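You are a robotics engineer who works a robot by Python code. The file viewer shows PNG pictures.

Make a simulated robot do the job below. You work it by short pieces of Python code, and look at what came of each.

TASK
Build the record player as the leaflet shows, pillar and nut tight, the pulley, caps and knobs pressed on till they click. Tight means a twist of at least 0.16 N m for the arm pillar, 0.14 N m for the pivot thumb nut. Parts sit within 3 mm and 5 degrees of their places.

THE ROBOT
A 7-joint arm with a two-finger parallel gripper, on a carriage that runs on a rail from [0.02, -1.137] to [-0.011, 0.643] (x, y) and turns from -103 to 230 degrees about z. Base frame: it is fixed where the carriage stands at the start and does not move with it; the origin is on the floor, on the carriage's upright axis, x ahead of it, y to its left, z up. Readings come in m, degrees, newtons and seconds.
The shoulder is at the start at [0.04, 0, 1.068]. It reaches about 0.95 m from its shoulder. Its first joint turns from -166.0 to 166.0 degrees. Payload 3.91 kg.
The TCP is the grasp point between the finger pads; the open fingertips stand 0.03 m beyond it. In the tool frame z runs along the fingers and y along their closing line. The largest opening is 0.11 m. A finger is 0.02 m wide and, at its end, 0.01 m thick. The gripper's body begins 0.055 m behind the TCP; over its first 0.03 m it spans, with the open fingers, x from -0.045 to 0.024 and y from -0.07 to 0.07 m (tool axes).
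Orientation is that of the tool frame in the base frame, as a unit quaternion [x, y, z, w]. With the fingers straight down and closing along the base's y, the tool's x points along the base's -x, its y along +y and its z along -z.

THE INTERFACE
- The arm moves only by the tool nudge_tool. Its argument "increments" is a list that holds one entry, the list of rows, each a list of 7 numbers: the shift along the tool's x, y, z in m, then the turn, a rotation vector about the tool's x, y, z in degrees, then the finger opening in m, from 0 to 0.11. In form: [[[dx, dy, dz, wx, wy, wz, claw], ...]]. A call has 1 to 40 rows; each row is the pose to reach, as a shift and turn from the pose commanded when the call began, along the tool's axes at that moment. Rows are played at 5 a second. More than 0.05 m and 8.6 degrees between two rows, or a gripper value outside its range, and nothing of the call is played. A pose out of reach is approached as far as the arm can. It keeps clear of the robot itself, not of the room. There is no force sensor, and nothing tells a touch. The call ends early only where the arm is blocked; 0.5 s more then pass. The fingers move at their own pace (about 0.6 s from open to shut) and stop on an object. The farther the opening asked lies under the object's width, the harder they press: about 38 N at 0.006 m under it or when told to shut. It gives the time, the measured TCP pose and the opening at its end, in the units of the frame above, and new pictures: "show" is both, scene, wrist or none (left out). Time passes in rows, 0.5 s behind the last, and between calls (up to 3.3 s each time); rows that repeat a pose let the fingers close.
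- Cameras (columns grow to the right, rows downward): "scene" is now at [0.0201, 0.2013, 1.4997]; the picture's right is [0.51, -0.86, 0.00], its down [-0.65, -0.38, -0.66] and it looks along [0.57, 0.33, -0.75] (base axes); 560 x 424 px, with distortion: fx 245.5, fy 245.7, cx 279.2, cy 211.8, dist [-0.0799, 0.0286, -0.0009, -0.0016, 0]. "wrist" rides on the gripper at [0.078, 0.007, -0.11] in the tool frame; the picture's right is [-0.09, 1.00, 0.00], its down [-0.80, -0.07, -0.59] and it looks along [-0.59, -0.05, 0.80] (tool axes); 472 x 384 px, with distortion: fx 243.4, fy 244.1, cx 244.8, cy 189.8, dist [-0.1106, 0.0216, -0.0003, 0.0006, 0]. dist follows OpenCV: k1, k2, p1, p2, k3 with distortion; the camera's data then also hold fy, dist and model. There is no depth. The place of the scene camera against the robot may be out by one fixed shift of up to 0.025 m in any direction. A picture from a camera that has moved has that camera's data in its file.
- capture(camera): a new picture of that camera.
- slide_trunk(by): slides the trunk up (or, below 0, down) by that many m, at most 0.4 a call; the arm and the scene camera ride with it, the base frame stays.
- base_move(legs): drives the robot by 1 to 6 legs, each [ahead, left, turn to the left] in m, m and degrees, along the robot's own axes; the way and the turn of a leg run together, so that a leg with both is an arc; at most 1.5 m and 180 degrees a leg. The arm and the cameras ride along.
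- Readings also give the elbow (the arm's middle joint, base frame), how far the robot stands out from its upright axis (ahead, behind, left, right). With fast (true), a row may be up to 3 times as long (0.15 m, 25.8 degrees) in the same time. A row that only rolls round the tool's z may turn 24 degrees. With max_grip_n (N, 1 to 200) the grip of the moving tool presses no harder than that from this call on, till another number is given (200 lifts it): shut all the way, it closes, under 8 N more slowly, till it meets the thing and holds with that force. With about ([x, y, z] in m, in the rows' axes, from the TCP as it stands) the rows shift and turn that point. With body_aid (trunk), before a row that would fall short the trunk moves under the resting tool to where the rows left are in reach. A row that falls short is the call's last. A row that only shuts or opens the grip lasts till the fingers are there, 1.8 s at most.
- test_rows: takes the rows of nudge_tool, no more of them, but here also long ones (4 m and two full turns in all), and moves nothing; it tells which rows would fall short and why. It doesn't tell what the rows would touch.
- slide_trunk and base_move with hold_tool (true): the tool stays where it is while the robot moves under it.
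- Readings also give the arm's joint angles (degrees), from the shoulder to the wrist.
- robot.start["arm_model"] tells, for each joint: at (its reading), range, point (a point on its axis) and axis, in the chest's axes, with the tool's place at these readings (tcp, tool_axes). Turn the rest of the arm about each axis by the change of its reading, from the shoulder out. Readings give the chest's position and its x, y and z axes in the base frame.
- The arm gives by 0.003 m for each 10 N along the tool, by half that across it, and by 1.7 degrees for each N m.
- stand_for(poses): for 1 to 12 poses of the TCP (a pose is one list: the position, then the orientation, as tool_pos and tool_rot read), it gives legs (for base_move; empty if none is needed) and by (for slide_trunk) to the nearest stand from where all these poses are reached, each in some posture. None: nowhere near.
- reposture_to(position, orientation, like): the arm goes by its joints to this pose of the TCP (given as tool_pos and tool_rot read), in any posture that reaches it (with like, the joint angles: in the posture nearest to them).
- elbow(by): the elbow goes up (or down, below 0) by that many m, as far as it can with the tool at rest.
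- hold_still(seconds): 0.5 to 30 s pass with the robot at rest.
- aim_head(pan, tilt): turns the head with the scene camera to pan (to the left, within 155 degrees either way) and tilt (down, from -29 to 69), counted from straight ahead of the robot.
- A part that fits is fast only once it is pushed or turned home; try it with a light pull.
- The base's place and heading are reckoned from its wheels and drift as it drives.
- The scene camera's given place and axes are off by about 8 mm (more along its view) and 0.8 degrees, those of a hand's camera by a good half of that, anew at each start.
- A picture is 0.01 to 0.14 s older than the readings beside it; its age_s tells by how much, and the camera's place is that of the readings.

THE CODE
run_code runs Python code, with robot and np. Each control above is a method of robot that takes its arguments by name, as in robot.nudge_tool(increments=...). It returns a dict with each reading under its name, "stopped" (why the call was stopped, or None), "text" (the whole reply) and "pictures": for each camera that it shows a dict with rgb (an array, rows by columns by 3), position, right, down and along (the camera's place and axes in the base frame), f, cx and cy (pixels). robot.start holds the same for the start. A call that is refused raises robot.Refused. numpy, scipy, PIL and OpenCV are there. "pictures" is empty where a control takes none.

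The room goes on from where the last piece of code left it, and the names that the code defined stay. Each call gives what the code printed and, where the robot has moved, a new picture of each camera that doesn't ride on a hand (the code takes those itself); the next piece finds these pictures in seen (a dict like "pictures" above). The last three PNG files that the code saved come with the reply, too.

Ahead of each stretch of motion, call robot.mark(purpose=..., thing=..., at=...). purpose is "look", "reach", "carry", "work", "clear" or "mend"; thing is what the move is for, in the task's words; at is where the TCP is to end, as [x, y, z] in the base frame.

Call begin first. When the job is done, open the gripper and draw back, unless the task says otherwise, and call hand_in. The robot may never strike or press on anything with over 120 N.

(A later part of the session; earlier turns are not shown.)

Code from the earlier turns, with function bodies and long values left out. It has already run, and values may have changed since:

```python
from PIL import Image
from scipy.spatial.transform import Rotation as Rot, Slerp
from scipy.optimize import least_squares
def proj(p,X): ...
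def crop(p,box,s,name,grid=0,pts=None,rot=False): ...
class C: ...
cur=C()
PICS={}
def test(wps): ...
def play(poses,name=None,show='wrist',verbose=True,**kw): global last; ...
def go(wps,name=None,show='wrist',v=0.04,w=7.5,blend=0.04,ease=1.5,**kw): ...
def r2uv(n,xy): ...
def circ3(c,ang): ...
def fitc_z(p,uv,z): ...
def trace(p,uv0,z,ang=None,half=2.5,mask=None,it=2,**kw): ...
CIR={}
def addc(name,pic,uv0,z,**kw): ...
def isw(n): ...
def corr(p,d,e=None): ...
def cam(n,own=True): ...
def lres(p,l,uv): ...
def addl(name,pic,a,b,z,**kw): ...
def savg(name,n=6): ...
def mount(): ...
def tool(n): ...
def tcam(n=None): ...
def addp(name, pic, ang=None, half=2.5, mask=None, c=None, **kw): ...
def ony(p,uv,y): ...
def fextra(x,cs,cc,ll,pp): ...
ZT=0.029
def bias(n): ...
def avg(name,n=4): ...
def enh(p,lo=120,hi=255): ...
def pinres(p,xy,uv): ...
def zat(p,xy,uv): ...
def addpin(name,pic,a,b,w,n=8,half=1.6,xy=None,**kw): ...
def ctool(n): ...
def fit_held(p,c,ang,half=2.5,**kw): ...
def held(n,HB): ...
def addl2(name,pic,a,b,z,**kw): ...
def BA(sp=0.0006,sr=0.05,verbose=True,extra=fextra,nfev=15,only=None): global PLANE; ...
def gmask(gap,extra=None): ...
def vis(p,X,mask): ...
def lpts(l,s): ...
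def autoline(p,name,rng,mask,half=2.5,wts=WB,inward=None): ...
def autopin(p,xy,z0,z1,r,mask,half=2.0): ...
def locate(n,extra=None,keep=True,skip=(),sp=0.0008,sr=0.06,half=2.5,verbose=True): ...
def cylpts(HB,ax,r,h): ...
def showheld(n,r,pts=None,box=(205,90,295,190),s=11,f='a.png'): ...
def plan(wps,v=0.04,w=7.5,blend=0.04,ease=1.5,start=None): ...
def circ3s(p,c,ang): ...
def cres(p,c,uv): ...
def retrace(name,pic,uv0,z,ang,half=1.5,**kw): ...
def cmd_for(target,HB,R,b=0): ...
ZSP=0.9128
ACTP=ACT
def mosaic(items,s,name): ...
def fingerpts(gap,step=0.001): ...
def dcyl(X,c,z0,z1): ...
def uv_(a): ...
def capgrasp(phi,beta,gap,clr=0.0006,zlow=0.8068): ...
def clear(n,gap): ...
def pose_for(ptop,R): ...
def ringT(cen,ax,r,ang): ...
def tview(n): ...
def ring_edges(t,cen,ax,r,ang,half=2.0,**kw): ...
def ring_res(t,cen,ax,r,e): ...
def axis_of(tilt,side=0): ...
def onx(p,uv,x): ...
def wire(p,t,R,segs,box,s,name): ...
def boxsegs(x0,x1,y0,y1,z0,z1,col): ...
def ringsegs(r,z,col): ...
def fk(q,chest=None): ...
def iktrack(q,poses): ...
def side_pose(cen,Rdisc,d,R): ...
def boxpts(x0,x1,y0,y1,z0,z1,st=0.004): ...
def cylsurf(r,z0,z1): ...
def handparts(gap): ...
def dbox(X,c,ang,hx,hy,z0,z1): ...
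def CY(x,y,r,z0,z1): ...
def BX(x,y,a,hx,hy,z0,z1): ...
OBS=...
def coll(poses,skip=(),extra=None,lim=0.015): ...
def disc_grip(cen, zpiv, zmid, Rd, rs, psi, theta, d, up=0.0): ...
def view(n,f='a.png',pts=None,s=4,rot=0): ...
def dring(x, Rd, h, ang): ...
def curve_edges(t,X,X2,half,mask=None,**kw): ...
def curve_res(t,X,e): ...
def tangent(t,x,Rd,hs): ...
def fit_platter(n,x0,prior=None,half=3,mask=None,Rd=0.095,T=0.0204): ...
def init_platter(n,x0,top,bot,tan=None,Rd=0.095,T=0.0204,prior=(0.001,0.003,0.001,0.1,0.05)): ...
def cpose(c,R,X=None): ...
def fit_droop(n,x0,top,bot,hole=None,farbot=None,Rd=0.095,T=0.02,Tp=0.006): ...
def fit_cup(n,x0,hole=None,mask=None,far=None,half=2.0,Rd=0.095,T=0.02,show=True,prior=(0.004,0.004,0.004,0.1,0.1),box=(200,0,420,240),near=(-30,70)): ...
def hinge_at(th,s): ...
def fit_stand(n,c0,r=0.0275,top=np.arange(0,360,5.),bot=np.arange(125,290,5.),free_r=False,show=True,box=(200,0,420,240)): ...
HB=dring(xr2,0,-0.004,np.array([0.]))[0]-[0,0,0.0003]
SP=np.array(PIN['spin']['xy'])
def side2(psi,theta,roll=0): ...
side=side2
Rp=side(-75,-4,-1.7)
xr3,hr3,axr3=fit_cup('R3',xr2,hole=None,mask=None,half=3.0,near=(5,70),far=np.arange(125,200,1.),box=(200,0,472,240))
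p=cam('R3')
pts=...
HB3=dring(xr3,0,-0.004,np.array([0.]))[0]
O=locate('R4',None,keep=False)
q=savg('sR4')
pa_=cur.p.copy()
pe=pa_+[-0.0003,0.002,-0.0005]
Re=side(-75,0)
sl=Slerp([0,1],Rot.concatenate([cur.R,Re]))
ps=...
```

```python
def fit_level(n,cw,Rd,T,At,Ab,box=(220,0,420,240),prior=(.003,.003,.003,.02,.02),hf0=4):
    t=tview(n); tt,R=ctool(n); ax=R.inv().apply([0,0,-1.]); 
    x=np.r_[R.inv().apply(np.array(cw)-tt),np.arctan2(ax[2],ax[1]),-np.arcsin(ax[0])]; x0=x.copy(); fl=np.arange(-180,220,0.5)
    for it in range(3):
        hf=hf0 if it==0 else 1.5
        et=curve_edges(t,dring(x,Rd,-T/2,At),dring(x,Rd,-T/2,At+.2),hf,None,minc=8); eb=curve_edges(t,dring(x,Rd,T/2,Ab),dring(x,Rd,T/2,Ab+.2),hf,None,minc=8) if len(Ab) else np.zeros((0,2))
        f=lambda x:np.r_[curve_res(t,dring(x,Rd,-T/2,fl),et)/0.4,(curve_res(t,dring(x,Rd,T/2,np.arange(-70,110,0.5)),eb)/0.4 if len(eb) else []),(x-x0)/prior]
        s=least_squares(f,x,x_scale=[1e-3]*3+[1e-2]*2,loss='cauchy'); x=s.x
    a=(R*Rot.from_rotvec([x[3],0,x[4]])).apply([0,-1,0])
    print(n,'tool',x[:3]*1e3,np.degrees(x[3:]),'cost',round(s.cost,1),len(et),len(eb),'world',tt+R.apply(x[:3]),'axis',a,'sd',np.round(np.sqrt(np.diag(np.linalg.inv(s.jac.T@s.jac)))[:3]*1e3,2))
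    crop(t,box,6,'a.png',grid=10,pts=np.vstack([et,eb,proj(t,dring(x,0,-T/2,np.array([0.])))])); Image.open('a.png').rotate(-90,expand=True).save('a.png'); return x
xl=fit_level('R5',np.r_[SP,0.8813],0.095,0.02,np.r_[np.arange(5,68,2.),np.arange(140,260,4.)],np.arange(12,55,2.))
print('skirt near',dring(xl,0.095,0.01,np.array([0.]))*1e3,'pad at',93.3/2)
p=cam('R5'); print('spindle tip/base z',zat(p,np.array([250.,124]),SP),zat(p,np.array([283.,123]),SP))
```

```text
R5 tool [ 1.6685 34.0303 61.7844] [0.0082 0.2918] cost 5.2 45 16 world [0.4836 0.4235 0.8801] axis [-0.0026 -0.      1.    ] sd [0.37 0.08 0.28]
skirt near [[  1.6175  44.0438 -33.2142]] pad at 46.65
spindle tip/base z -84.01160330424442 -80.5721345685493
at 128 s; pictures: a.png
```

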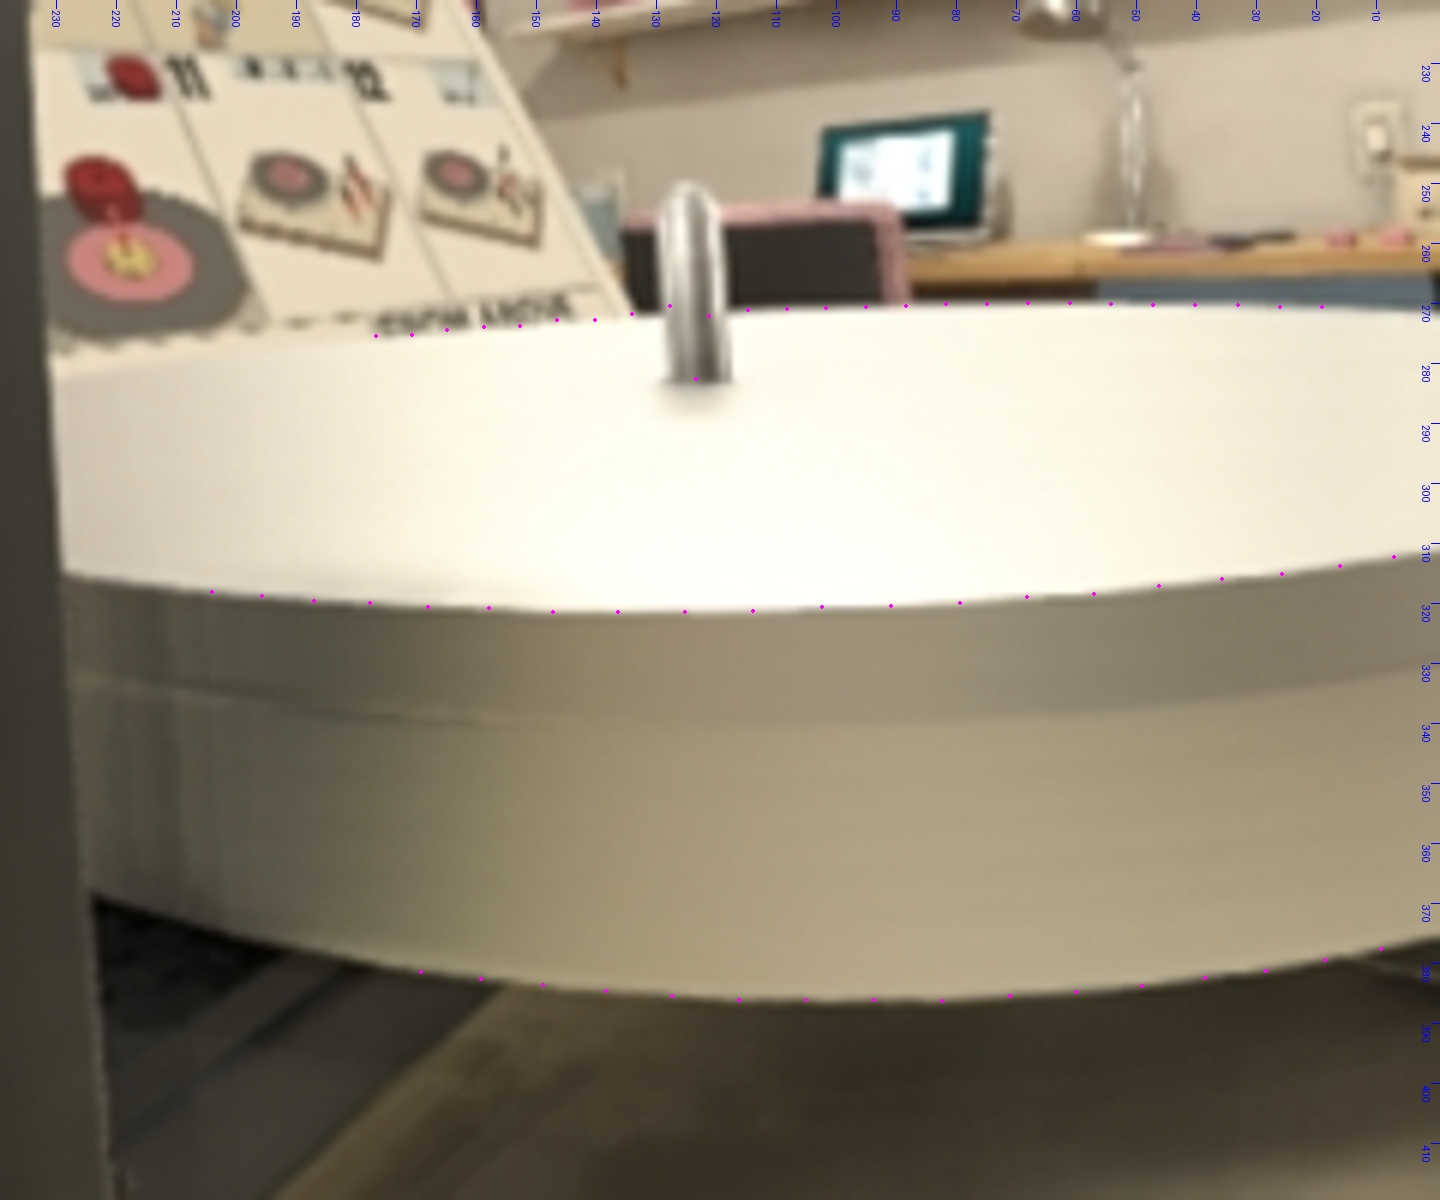

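```python
def ins_pose(cen,zb,Rd,psi,th,gap,d,cl=0.002):
    # lower pad cl under the rim's lower edge, fingertip d beyond it
    Rr=side(psi,th); rim=np.r_[cen[:2],zb]-Rd*uv_(psi)
    return rim-Rr.apply([0,gap/2-cl,ZT-d]),Rr
def pinch_pose(cen,zb,tk,Rd,rs,psi,th,al,d):
    uu=uv_(psi); piv=np.r_[cen[:2],zb]+rs*uu; Q=Rot.from_rotvec(np.radians(al)*np.array([-uu[1],uu[0],0]))
    rim=piv+Q.apply(-(Rd+rs)*uu); Rr=side(psi,th); g=d*np.tan(np.radians(abs(th-al)))+tk/np.cos(np.radians(th-al))
    return rim-Rr.apply([0,g/2,ZT-d]),Rr,g
MAT=np.array([0.632,0.9641]); ZMB=0.827
for psi in (-45,-40,-35,-30,-25,-15):
    for th in (26,30,34,40):
        a_,Ra=ins_pose(MAT,ZMB,0.09,psi,th,0.07,0.012); b_,_=ins_pose(MAT,ZMB,0.09,psi,th,0.07,-0.015); c_,Rc,g_=pinch_pose(MAT,ZMB,0.003,0.09,0.0275,psi,th-8,14,0.02)
        print(psi,th,coll([(a_,Ra,0.07),(b_,Ra,0.07),(c_,Rc,g_)],skip=('mat','platter','table'),lim=0.012))
```

```text
-45 26 {'body-head': -6.3, 'fing-pink': -4.8, 'flange-rest': 0.9, 'body-rest': 3.1, 'fing-floor': 6.6, 'fing-head': 9.5, 'lump-rest': 11.3}
-45 30 {'body-head': -7.0, 'fing-pink': -3.1, 'fing-floor': 6.4, 'flange-rest': 7.9, 'body-rest': 11.7}
-45 34 {'body-head': -2.5, 'fing-pink': -1.4, 'fing-floor': 6.2, 'body-rest': 11.6}
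-45 40 {'fing-pink': 0.1, 'fing-floor': 6.1, 'body-head': 7.1}
-40 26 {'body-head': -7.2, 'fing-head': 3.9, 'fing-pink': 4.0, 'body-tube': 6.6, 'fing-floor': 6.6, 'body-rest': 8.8, 'lump-rest': 8.9, 'flange-rest': 9.1}
-40 30 {'body-head': -7.3, 'fing-pink': 4.0, 'fing-floor': 6.4, 'fing-head': 8.3, 'body-tube': 8.4, 'lump-rest': 10.5}
-40 34 {'body-head': -2.5, 'fing-pink': 4.0, 'fing-floor': 6.2, 'body-tube': 10.7}
-40 40 {'fing-pink': 4.3, 'fing-floor': 6.1, 'body-head': 7.1}
-35 26 {'body-head': -7.2, 'fing-head': -0.0, 'body-tube': 0.6, 'fing-tube': 5.5, 'fing-floor': 6.6, 'lump-head': 8.0, 'lump-rest': 11.7}
-35 30 {'body-head': -7.9, 'body-tube': 2.6, 'fing-head': 3.6, 'fing-floor': 6.4, 'fing-tube': 7.3}
-35 34 {'body-head': -2.5, 'body-tube': 5.0, 'fing-floor': 6.2, 'fing-head': 7.3, 'fing-tube': 10.5}
-35 40 {'fing-floor': 6.1, 'body-head': 7.1, 'body-tube': 10.4}
-30 26 {'body-head': -7.2, 'fing-tube': -0.9, 'fing-head': -0.8, 'body-tube': -0.1, 'lump-head': 2.8, 'fing-floor': 6.6, 'body-fork': 10.4, 'fing-fork': 11.7}
-30 30 {'body-head': -7.9, 'body-tube': 1.2, 'fing-tube': 2.6, 'fing-head': 2.8, 'fing-floor': 6.4, 'lump-head': 8.9, 'fing-fork': 11.6}
-30 34 {'body-head': -2.5, 'body-tube': 3.7, 'fing-floor': 6.2, 'fing-tube': 6.4, 'fing-head': 6.5, 'fing-fork': 11.6}
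-30 40 {'fing-floor': 6.1, 'body-head': 7.1, 'body-tube': 9.5, 'fing-tube': 11.6}
-25 26 {'body-head': -8.2, 'fing-tube': -2.6, 'body-tube': -1.0, 'fing-head': -0.4, 'fing-fork': 0.2, 'lump-head': 2.8, 'body-fork': 3.7, 'fing-floor': 6.6, 'lump-tube': 11.8}
-25 30 {'body-head': -7.8, 'fing-tube': -0.1, 'fing-fork': 0.3, 'body-tube': 1.2, 'fing-head': 2.4, 'fing-floor': 6.4, 'body-fork': 6.4, 'lump-head': 8.9}
-25 34 {'body-head': -2.5, 'fing-fork': 0.6, 'fing-tube': 3.2, 'body-tube': 3.8, 'fing-head': 6.1, 'fing-floor': 6.2, 'body-fork': 9.7}
-25 40 {'fing-fork': 4.3, 'fing-floor': 6.1, 'body-head': 7.1, 'fing-tube': 8.1, 'body-tube': 9.5, 'fing-head': 11.7}
-15 26 {'fing-tube': -4.0, 'fing-fork': -3.4, 'body-fork': 2.4, 'lump-head': 2.8, 'body-tube': 3.3, 'cam-pillar': 3.9, 'body-head': 4.0, 'lump-tube': 6.4, 'fing-floor': 6.6, 'cam-pstud': 9.1}
-15 30 {'fing-tube': -2.9, 'fing-fork': -2.1, 'body-head': 4.3, 'body-fork': 5.2, 'body-tube': 6.0, 'fing-floor': 6.4, 'lump-head': 8.9, 'cam-pstud': 9.2, 'lump-tube': 10.9, 'cam-pillar': 11.4}
-15 34 {'fing-tube': -0.6, 'fing-fork': -0.6, 'body-head': 6.0, 'fing-floor': 6.2, 'body-fork': 8.6, 'body-tube': 9.0, 'cam-pstud': 9.5}
-15 40 {'fing-fork': 2.8, 'fing-tube': 3.6, 'fing-floor': 6.1, 'body-head': 10.8}
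at 128 s; pictures: none, as the robot has not moved
```

```python
OBS['platter']=CY(SP[0],SP[1],0.095,0.8713,0.8913); OBS['pstand']=CY(0.6275,1.171,0.028,0.80,0.856)
PSI,TH,GI=-35,42,0.05
pI,RI=ins_pose(MAT,ZMB,0.09,PSI,TH,GI,-0.010)
w1=cur.p+cur.R.apply([0,0,-0.082])
wps=[(w1,cur.R,0.093,0.02),((0.455,0.68,0.985),side(-62,16),0.05),(pI+RI.apply([0,0,-0.085])+[0,-0.01,0.02],RI,GI),(pI+RI.apply([0,0,-0.03]),RI,GI,0.03),(pI,RI,GI,0.012)]
ps=plan(wps,v=0.045,w=7.5,blend=0.03); print(len(ps),[round(q[2],3) for q in ps])
print(coll(ps,skip=('table',),lim=0.02)); test(wps); print(iktrack(last['joint angles'],ps)[::4].round(0))
pJ,_=ins_pose(MAT,ZMB,0.09,PSI,TH,GI,0.011); pK,RK,gK=pinch_pose(MAT,ZMB,0.003,0.09,0.0275,PSI,36,13,0.019)
print(pI,pJ,pK,gK,coll([(pJ,RI,GI),(pK,RK,gK)],skip=('mat','table'),lim=0.02))
```

```text
22 [0.093, 0.093, 0.093, 0.093, 0.05, 0.05, 0.05, 0.05, 0.05, 0.05, 0.05, 0.05, 0.05, 0.05, 0.05, 0.05, 0.05, 0.05, 0.05, 0.05, 0.05, 0.05]
{'fing-platter': 1.7, 'fing-plinth': 4.3, 'fing-mat': 8.9, 'body-plinth': 9.8, 'wrist-lever': 10.8, 'fing-hub': 11.8, 'fing-head': 14.2, 'fing-pink': 14.2, 'fing-tube': 17.7}
every row is in reach
[[-64.  86. -63. 123. -47.  28.  62.]
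 [-72.  79. -58. 123. -42.  39.  58.]
 [-86.  53. -59. 122. -43.  42.  42.]
 [-84.  49. -45. 104. -35.  49.  30.]
 [-75.  56. -33.  80. -27.  52.  18.]
 [-71.  63. -32.  77. -27.  47.  18.]]
[0.5471 1.0235 0.8702] [0.5599 1.0146 0.8561] [0.5568 1.0167 0.8639] 0.01132410264019838 {'fing-floor': 6.8, 'body-head': 12.1, 'body-tube': 14.0, 'fing-pink': 14.1, 'fing-head': 14.2, 'fing-tube': 17.7}
at 128 s; pictures: scene
```

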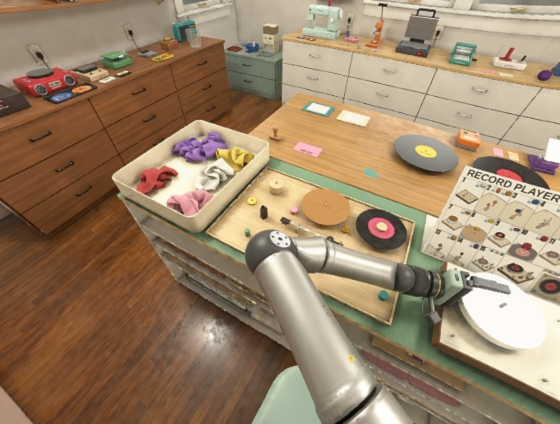

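```python
w1=cur.p+cur.R.apply([0,0,-0.094])
wps=[(w1,cur.R,0.093,0.022),((0.455,0.69,0.985),side(-62,16),0.05),(pI+RI.apply([0,0,-0.085])+[0,-0.01,0.02],RI,GI),(pI+RI.apply([0,0,-0.03]),RI,GI,0.03),(pI,RI,GI,0.012)]
ps=plan(wps,v=0.045,w=7.5,blend=0.022)
k=[i for i,q in enumerate(ps) if q[2]<0.09][0]; ps[k]=(ps[k][0],ps[k][1],0.093)
print(k,[np.round(cur.R.inv().apply(q[0]-cur.p)*1e3) for q in ps[:7]],coll(ps,skip=('table',),lim=0.012))
robot.mark(purpose='reach',thing='cork mat',at=list(pI))
play(ps,'S1'); avg('S1'); view('S1','a.png',s=3,rot=-90)
```

```text
5 [array([ 0., -0., -7.]), array([  0.,  -0., -27.]), array([  0.,  -0., -48.]), array([  0.,  -0., -69.]), array([ -1.,  -2., -90.]), array([ -11.,  -19., -124.]), array([ -24.,  -42., -159.])] {'fing-platter': 1.9, 'fing-plinth': 4.3, 'fing-mat': 8.9, 'body-plinth': 9.8, 'wrist-lever': 10.9}
S1 t 132.5 pos [0.5474 1.0234 0.8676] err mm [ 0.3 -0.1 -2.6] rot err [-0.26 -0.15  0.04] gap 0.0502 J [-70.0, 62.8, -31.7, 77.0, -28.5, 47.0, 19.3] chest z 1.0655
at 132 s; pictures: scene, a.png
```

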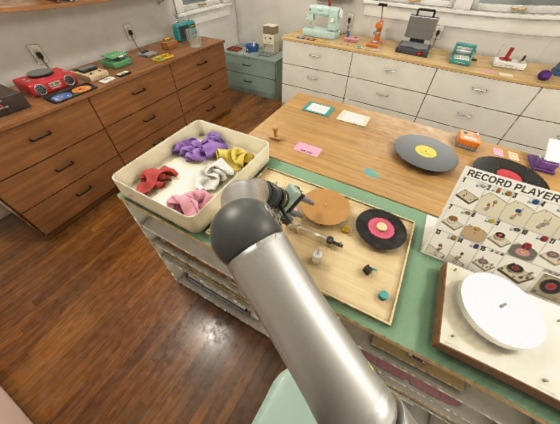

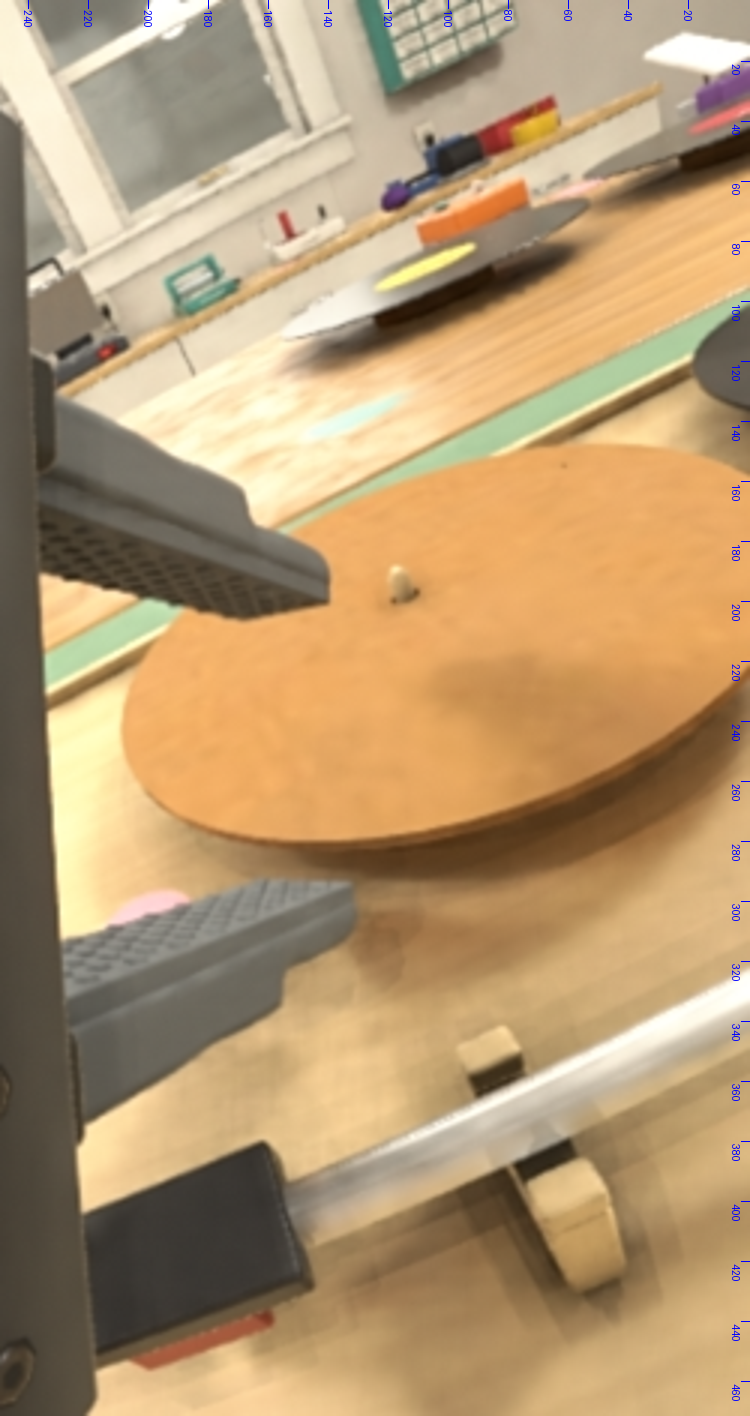

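```python
xm=fit_level('S1',np.r_[MAT,0.8289],0.09,0.0025,np.r_[np.arange(-70,-25,2.),np.arange(135,235,3.)],np.arange(-15,66,2.),box=(120,0,320,240),prior=(.003,.003,.003,.004,.004))
print('rim bottom near',dring(xm,0.09,0.00125,np.array([0.]))*1e3,'pad y',25.1,'tip z 29')
crop(PICS['S1'],(265,90,295,140),16,'b.png',grid=5)
```

```text
S1 tool [ -4.5695 -41.5159 104.7526] [41.9738  0.2764] cost 49.6 37 25 world [0.6366 0.9677 0.8301] axis [-0.0075  0.0015  1.    ] sd [1.76 0.43 2.2 ]
rim bottom near [[-4.727  19.6043 38.678 ]] pad y 25.1 tip z 29
at 132 s; pictures: a.png, b.png
```

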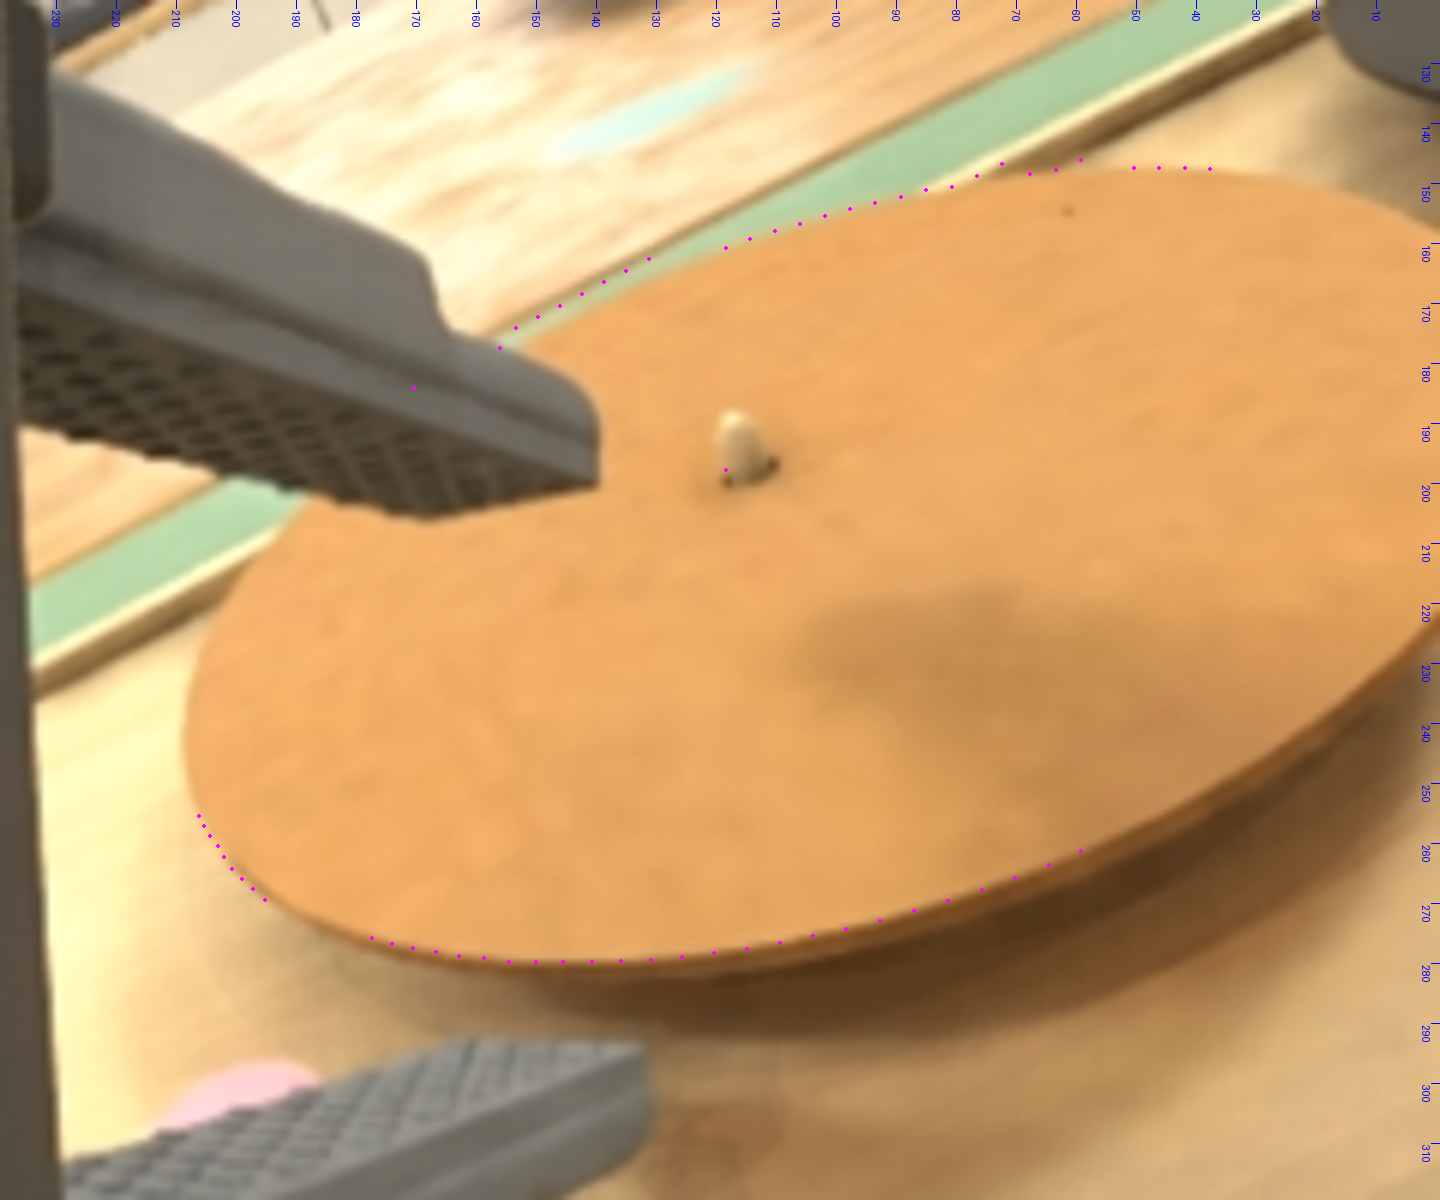

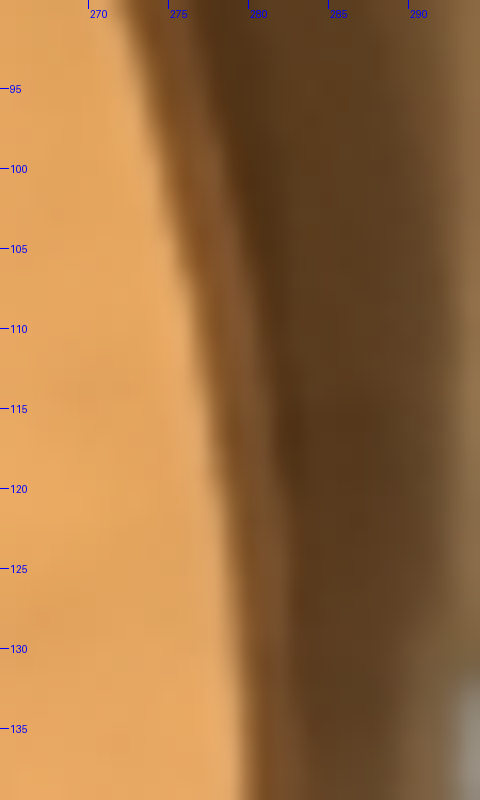

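```python
def fit_disc(n,x0,Rd,At,hole=None,box=(120,0,320,240),prior=(.003,.003,.003,.004,.004),hf0=2.5,mask=None,extra=None,minc=8,show=True):
    # x: centre of the top face and two tilts, in the tool frame
    t=tview(n); tt,R=ctool(n); x=np.array(x0,float); fl=np.arange(-180,300,0.5)
    for it in range(3):
        hf=hf0 if it==0 else 1.3
        et=curve_edges(t,dring(x,Rd,0,At),dring(x,Rd,0,At+.2),hf,mask,minc=minc)
        ee=[curve_edges(t,dring(x,r_,0,A_),dring(x,r_,0,A_+.2),hf,mask,minc=minc) for r_,A_ in (extra or [])]
        def f(x):
            o=[curve_res(t,dring(x,Rd,0,fl),et)/0.35,(x-x0)/prior]
            if hole is not None: o.append((proj(t,x[:3])-hole)/0.3)
            for (r_,A_),e_ in zip(extra or [],ee): o.append(curve_res(t,dring(x,r_,0,fl),e_)/0.35)
            return np.concatenate(o)
        s=least_squares(f,x,x_scale=[1e-3]*3+[1e-2]*2,loss='cauchy'); x=s.x
    a=(R*Rot.from_rotvec([x[3],0,x[4]])).apply([0,-1,0])
    print(n,'tool',x[:3]*1e3,np.degrees(x[3:]),'cost',round(s.cost,1),len(et),'world',tt+R.apply(x[:3]),'axis',a,'sd',np.round(np.sqrt(np.diag(np.linalg.inv(s.jac.T@s.jac)))[:3]*1e3,2))
    if show: crop(t,box,6,'a.png',grid=10,pts=np.vstack([et,proj(t,x[:3])]+ee)); Image.open('a.png').rotate(-90,expand=True).save('a.png')
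    return x
def lvl(n,cw):
    tt,R=ctool(n); ax=R.inv().apply([0,0,-1.]); return np.r_[R.inv().apply(np.array(cw)-tt),np.arctan2(ax[2],ax[1]),-np.arcsin(ax[0])]
xm=fit_disc('S1',lvl('S1',np.r_[MAT,0.8301]),0.09,np.r_[np.arange(-110,-60,3.),np.arange(-15,66,2.),np.arange(140,175,3.),np.arange(190,225,3.)],hole=np.array([197.6,114.3]))
print('rim bottom near',dring(xm,0.09,0.002,np.array([0.]))*1e3,'pad y',25.1,'tip z 29')
```

```text
S1 tool [ -0.5307 -40.8764 102.7039] [41.7116  0.1221] cost 8.9 71 world [0.6327 0.9655 0.831 ] axis [-0.0024  0.0008  1.    ] sd [0.17 0.07 0.35]
rim bottom near [[-0.6014 20.5009 36.8493]] pad y 25.1 tip z 29
at 132 s; pictures: a.png
```

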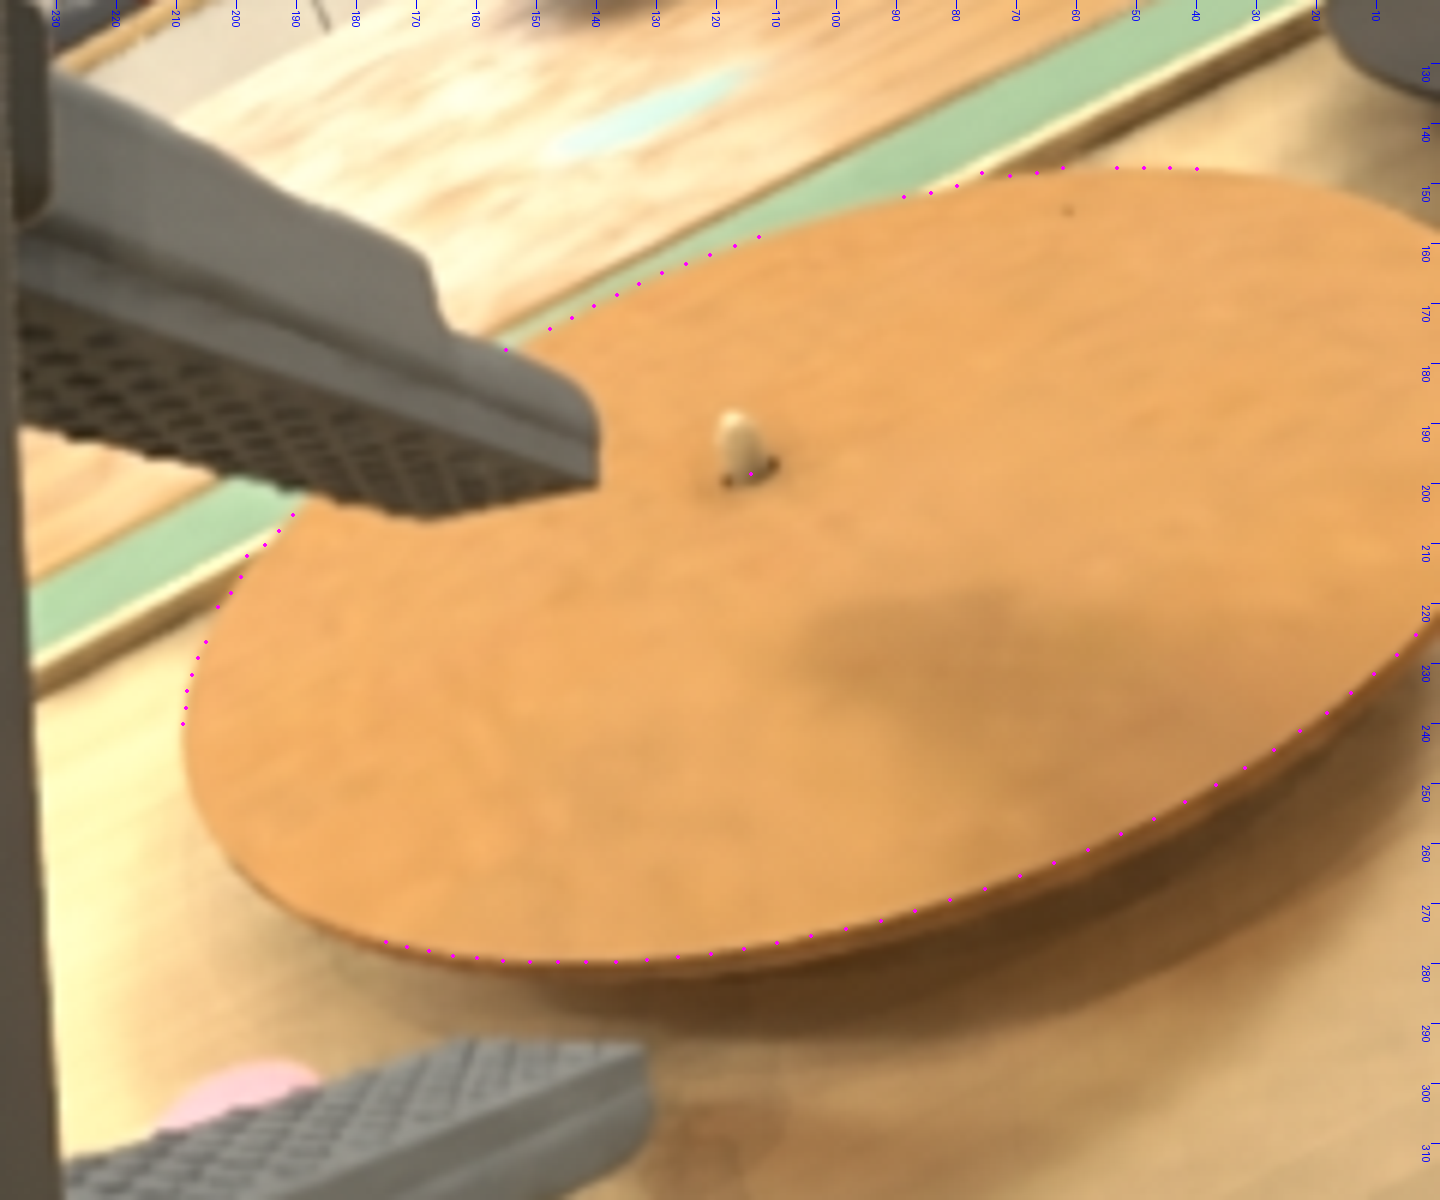

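```python
pJ2=cur.p+RI.apply([-0.0006,-0.0022,0.0188]); offs=pJ2-pJ; print(offs)
pK2=pK+offs
rimK=pK2+RK.apply([0,gK/2,ZT-0.019])
def by_rim(rim,Rr,d=0.019,g=0.002): return np.array(rim)-Rr.apply([0,g/2,ZT-d])
uu=uv_(PSI); R1_=side(PSI,23); R2_=side(PSI-2,12)
pL1=by_rim(rimK+0.005*uu+[0,0,0.021],R1_); pL2=by_rim(rimK+0.003*uu+[0,0,0.06],R2_)
ps=plan([(pJ2,RI,GI)],v=0.008)
sl=Slerp([0,1],Rot.concatenate([RI,RK]))
for a in (0.3,0.65,1.0): ps.append((pJ2+(pK2-pJ2)*a,sl(a),GI+(gK+0.002-GI)*a))
ps+=[(pK2,RK,0.0)]
lift=plan([(pL1,R1_,0.0,0.008),(pL2,R2_,0.0,0.014)],w=5,blend=0.008,start=(pK2,RK,0.0))
print(coll([(q[0]-offs,q[1],max(q[2],0.002)) for q in ps+lift],skip=('mat','table'),lim=0.015))
robot.mark(purpose='reach',thing='cork mat',at=list(pK2)); play(ps,'S2',show='wrist')
print('gap',last['finger_gap'])
if 0.0005<last['finger_gap']<0.016:
    robot.mark(purpose='carry',thing='cork mat',at=list(pL2)); play(lift,'S3'); avg('S3'); view('S3','b.png',s=3,rot=-90)
view('S2','a.png',s=3,rot=-90)
```

```text
[0.0002 0.0006 0.0031]
{'fing-floor': 6.8, 'body-head': 10.5, 'body-tube': 11.4, 'fing-head': 12.2, 'fing-pink': 14.1}
S2 t 134.7 pos [0.5563 1.0186 0.8685] err mm [-0.8  1.3  1.5] rot err [-0.74 -0.91 -0.06] gap 0.0078 J [-72.5, 66.3, -35.8, 76.1, -31.3, 47.8, 23.3] chest z 1.0656
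gap 0.0078
S3 t 136.6 pos [0.5574 1.0202 0.9179] err mm [ 1.6  1.6 -1.7] rot err [-0.14  0.09  0.26] gap 0.0016 J [-81.1, 75.3, -48.7, 73.5, -37.2, 57.3, 31.2] chest z 1.0678
at 137 s; pictures: scene, b.png, a.png
```

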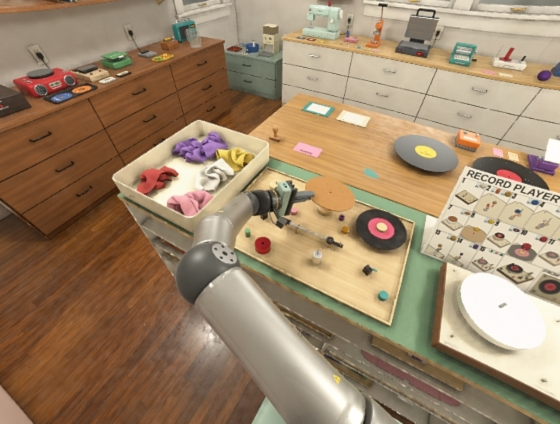

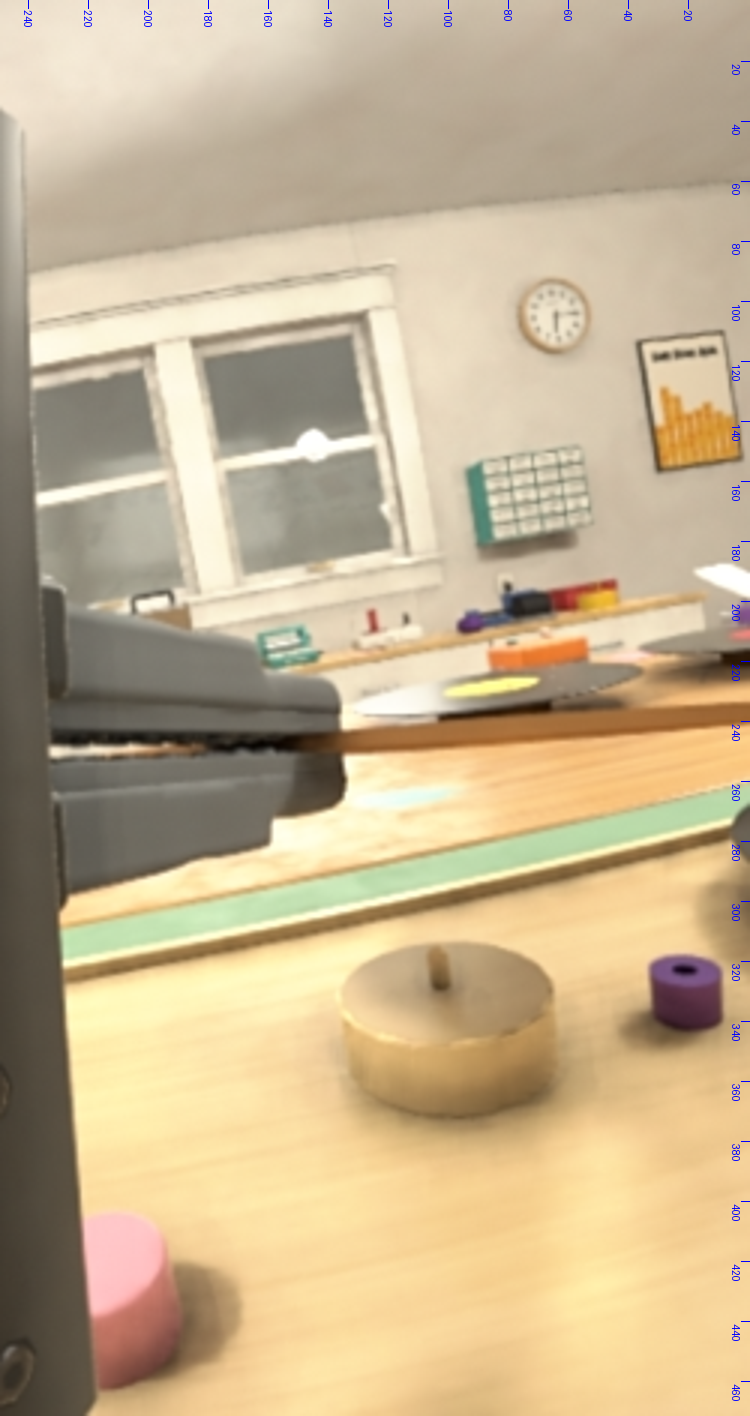

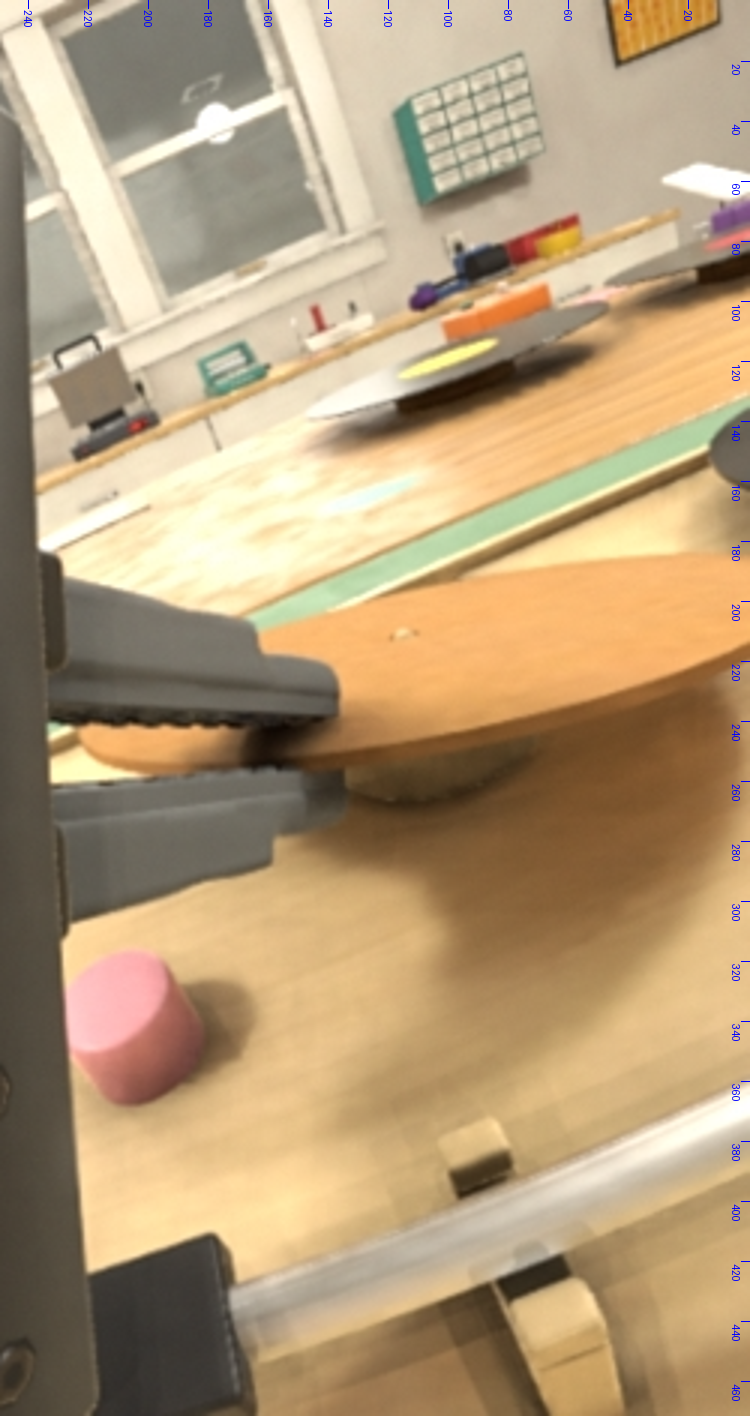

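```python
x0=np.r_[0,0,0,np.radians(21.5),0]; x0[:3]=np.array([0,0.002,0.011])-dring(x0,0.09,0,np.array([0.]))[0]
t=tview('S2'); print(proj(t,x0[:3]))
xs2=fit_disc('S2',x0,0.09,np.r_[np.arange(-75,-35,3.),np.arange(15,66,2.),np.arange(140,172,3.),np.arange(190,215,3.)],hole=np.array([210.8,114.6]),prior=(.003,.003,.003,.05,.05),hf0=3,box=(160,0,290,240))
print('near top',dring(xs2,0.09,0,np.array([0.]))*1e3,'near bottom',dring(xs2,0.09,0.0025,np.array([0.]))*1e3)
crop(PICS['S3'],(225,0,262,240),6,'b.png',grid=10); Image.open('b.png').rotate(-90,expand=True).resize((1440,666)).save('b.png')
q=savg('sS3'); crop(q,(270,160,370,230),10,'c.png',grid=10)
```

```text
[208.8423 115.8547]
S2 tool [  1.1425 -30.0618  94.0521] [21.0879  0.4987] cost 10.5 34 world [0.6322 0.9636 0.8379] axis [ 0.1907 -0.1431  0.9711] sd [0.41 0.16 0.56]
near top [[ 1.      2.3198 10.0794]] near bottom [[ 0.9787  4.6522 10.9789]]
at 137 s; pictures: a.png, b.png, c.png
```

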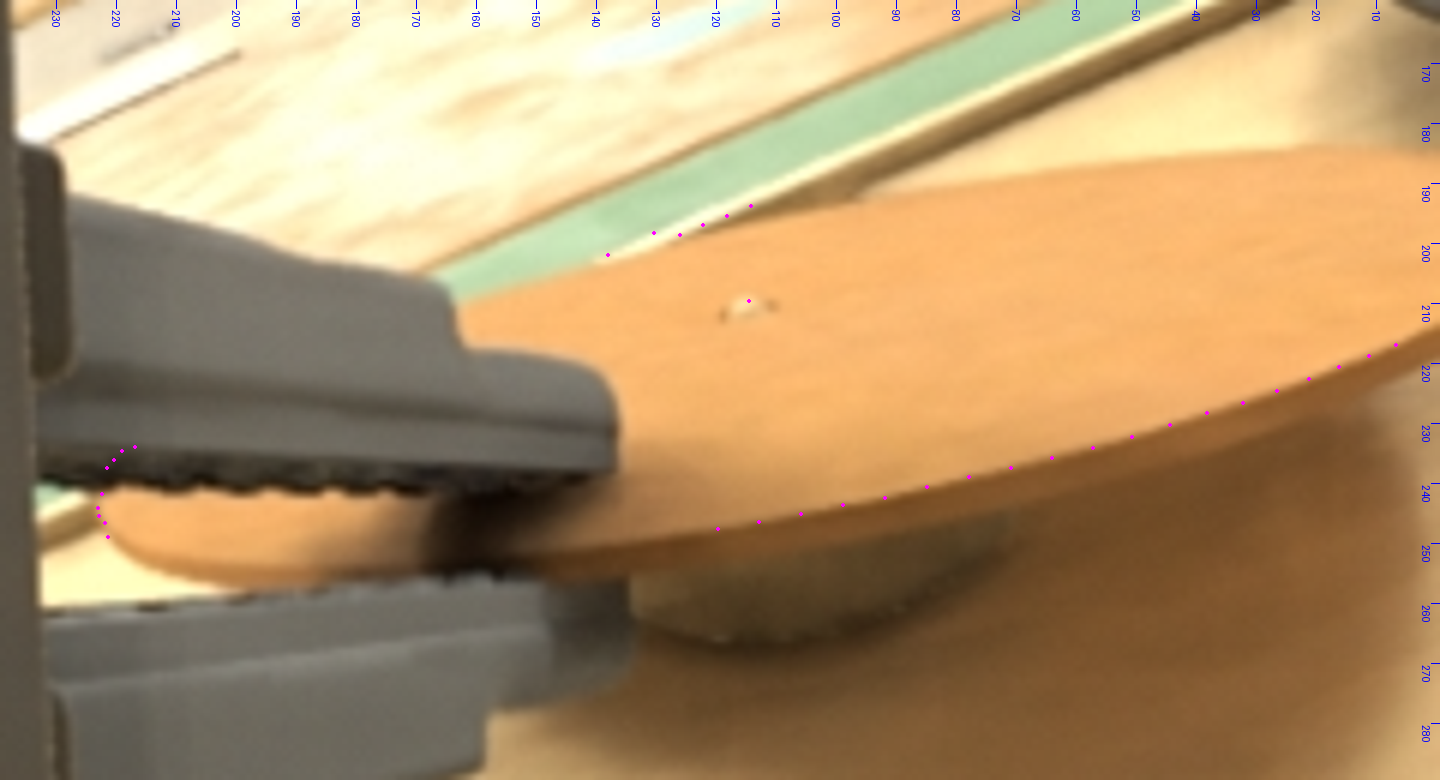

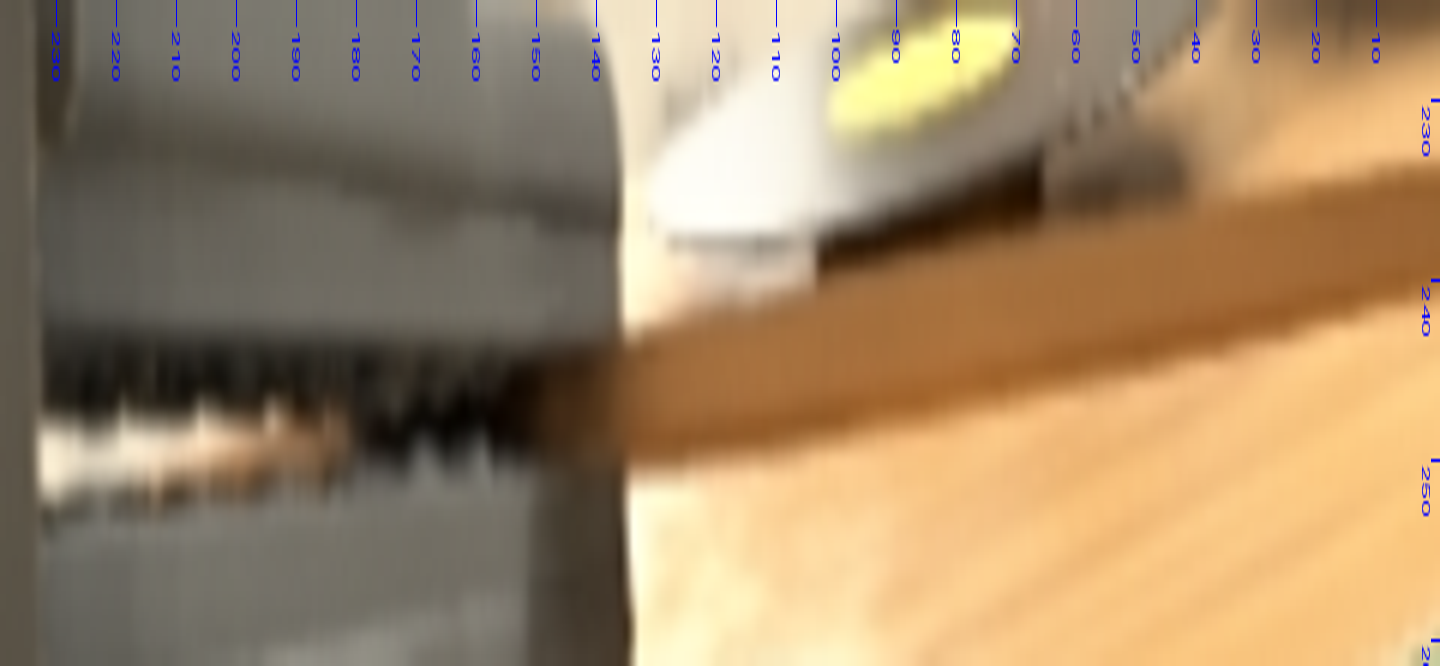

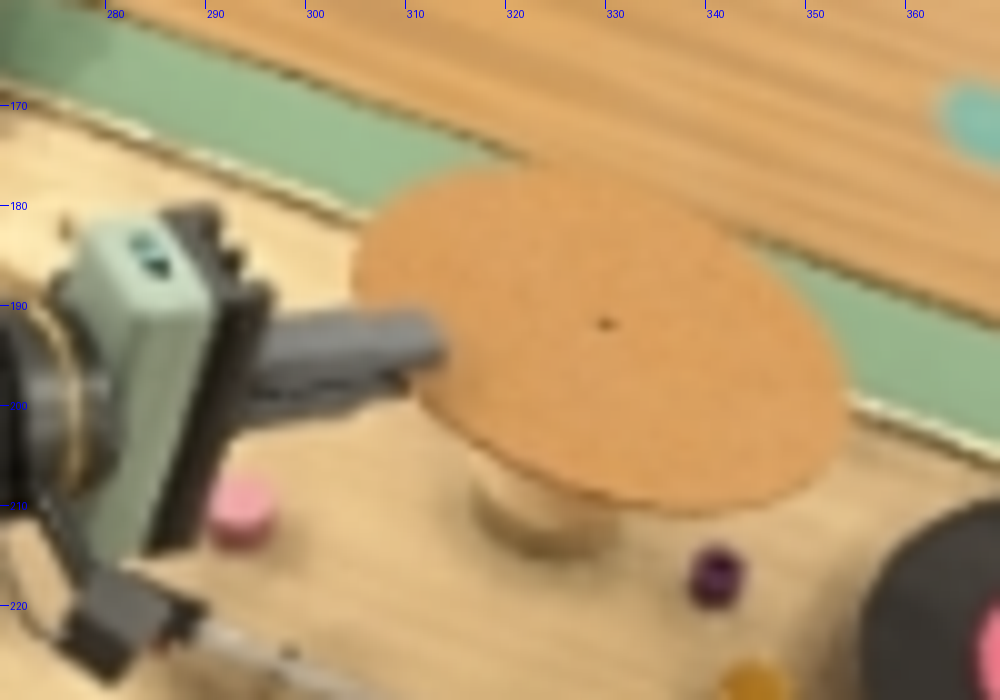

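```python
xs2=fit_disc('S2',xs2+[0,0.001,0,-0.01,0],0.09,np.r_[np.arange(-66,-48,2.),np.arange(15,66,2.),np.arange(140,182,3.),np.arange(215,232,3.)],hole=np.array([210.8,114.6]),prior=(.003,.003,.003,.05,.05),hf0=1.6,box=(160,0,290,240),minc=5)
print('near top',dring(xs2,0.09,0,np.array([0.]))*1e3,'near bottom',dring(xs2,0.09,0.003,np.array([0.]))*1e3)
t=tview('S3')
for cz in (0.098,0.1005,0.103):
    uv=proj(t,dring(np.r_[0.001,0,cz,0,0],0.09,0,np.arange(-120,0,1.))); print(cz,uv[uv[:,1].argmax()])
im=PICS['S3']['f32']; 
for v in range(205,226): print(v,np.round(im[v,249:252].mean(0)))
crop(PICS['sS3'],(480,285,530,325),20,'b.png',grid=5,pts=[proj(cam('sS3'),np.r_[SP,ZSP]),proj(cam('sS3'),np.r_[SP,0.8913])])
print('hole in scene pred',proj(cam('sS3'),held('S3',np.array([0.001,-0.0015,0.1005]))))
```

```text
S2 tool [  0.4746 -28.5145  92.3944] [20.2362  0.1784] cost 4.5 44 world [0.6307 0.9655 0.8375] axis [ 0.2057 -0.147   0.9675] sd [0.44 0.12 0.62]
near top [[0.4256 2.6156 7.9496]] near bottom [[0.4165 5.4304 8.9873]]
0.098 [254.5334 223.0413]
0.1005 [254.4306 220.7186]
0.103 [254.3699 218.4495]
205 [206. 175. 142.]
206 [209. 180. 147.]
207 [205. 177. 144.]
208 [203. 176. 145.]
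209 [197. 171. 141.]
210 [198. 173. 144.]
211 [200. 176. 147.]
212 [207. 185. 155.]
213 [220. 198. 169.]
214 [223. 203. 175.]
215 [218. 200. 174.]
216 [223. 206. 180.]
217 [221. 206. 181.]
218 [218. 205. 180.]
219 [218. 206. 182.]
220 [209. 198. 175.]
221 [202. 191. 170.]
222 [197. 187. 166.]
223 [193. 182. 163.]
224 [190. 180. 160.]
225 [191. 181. 160.]
hole in scene pred [329.5068 192.3229]
at 137 s; pictures: a.png, b.png
```

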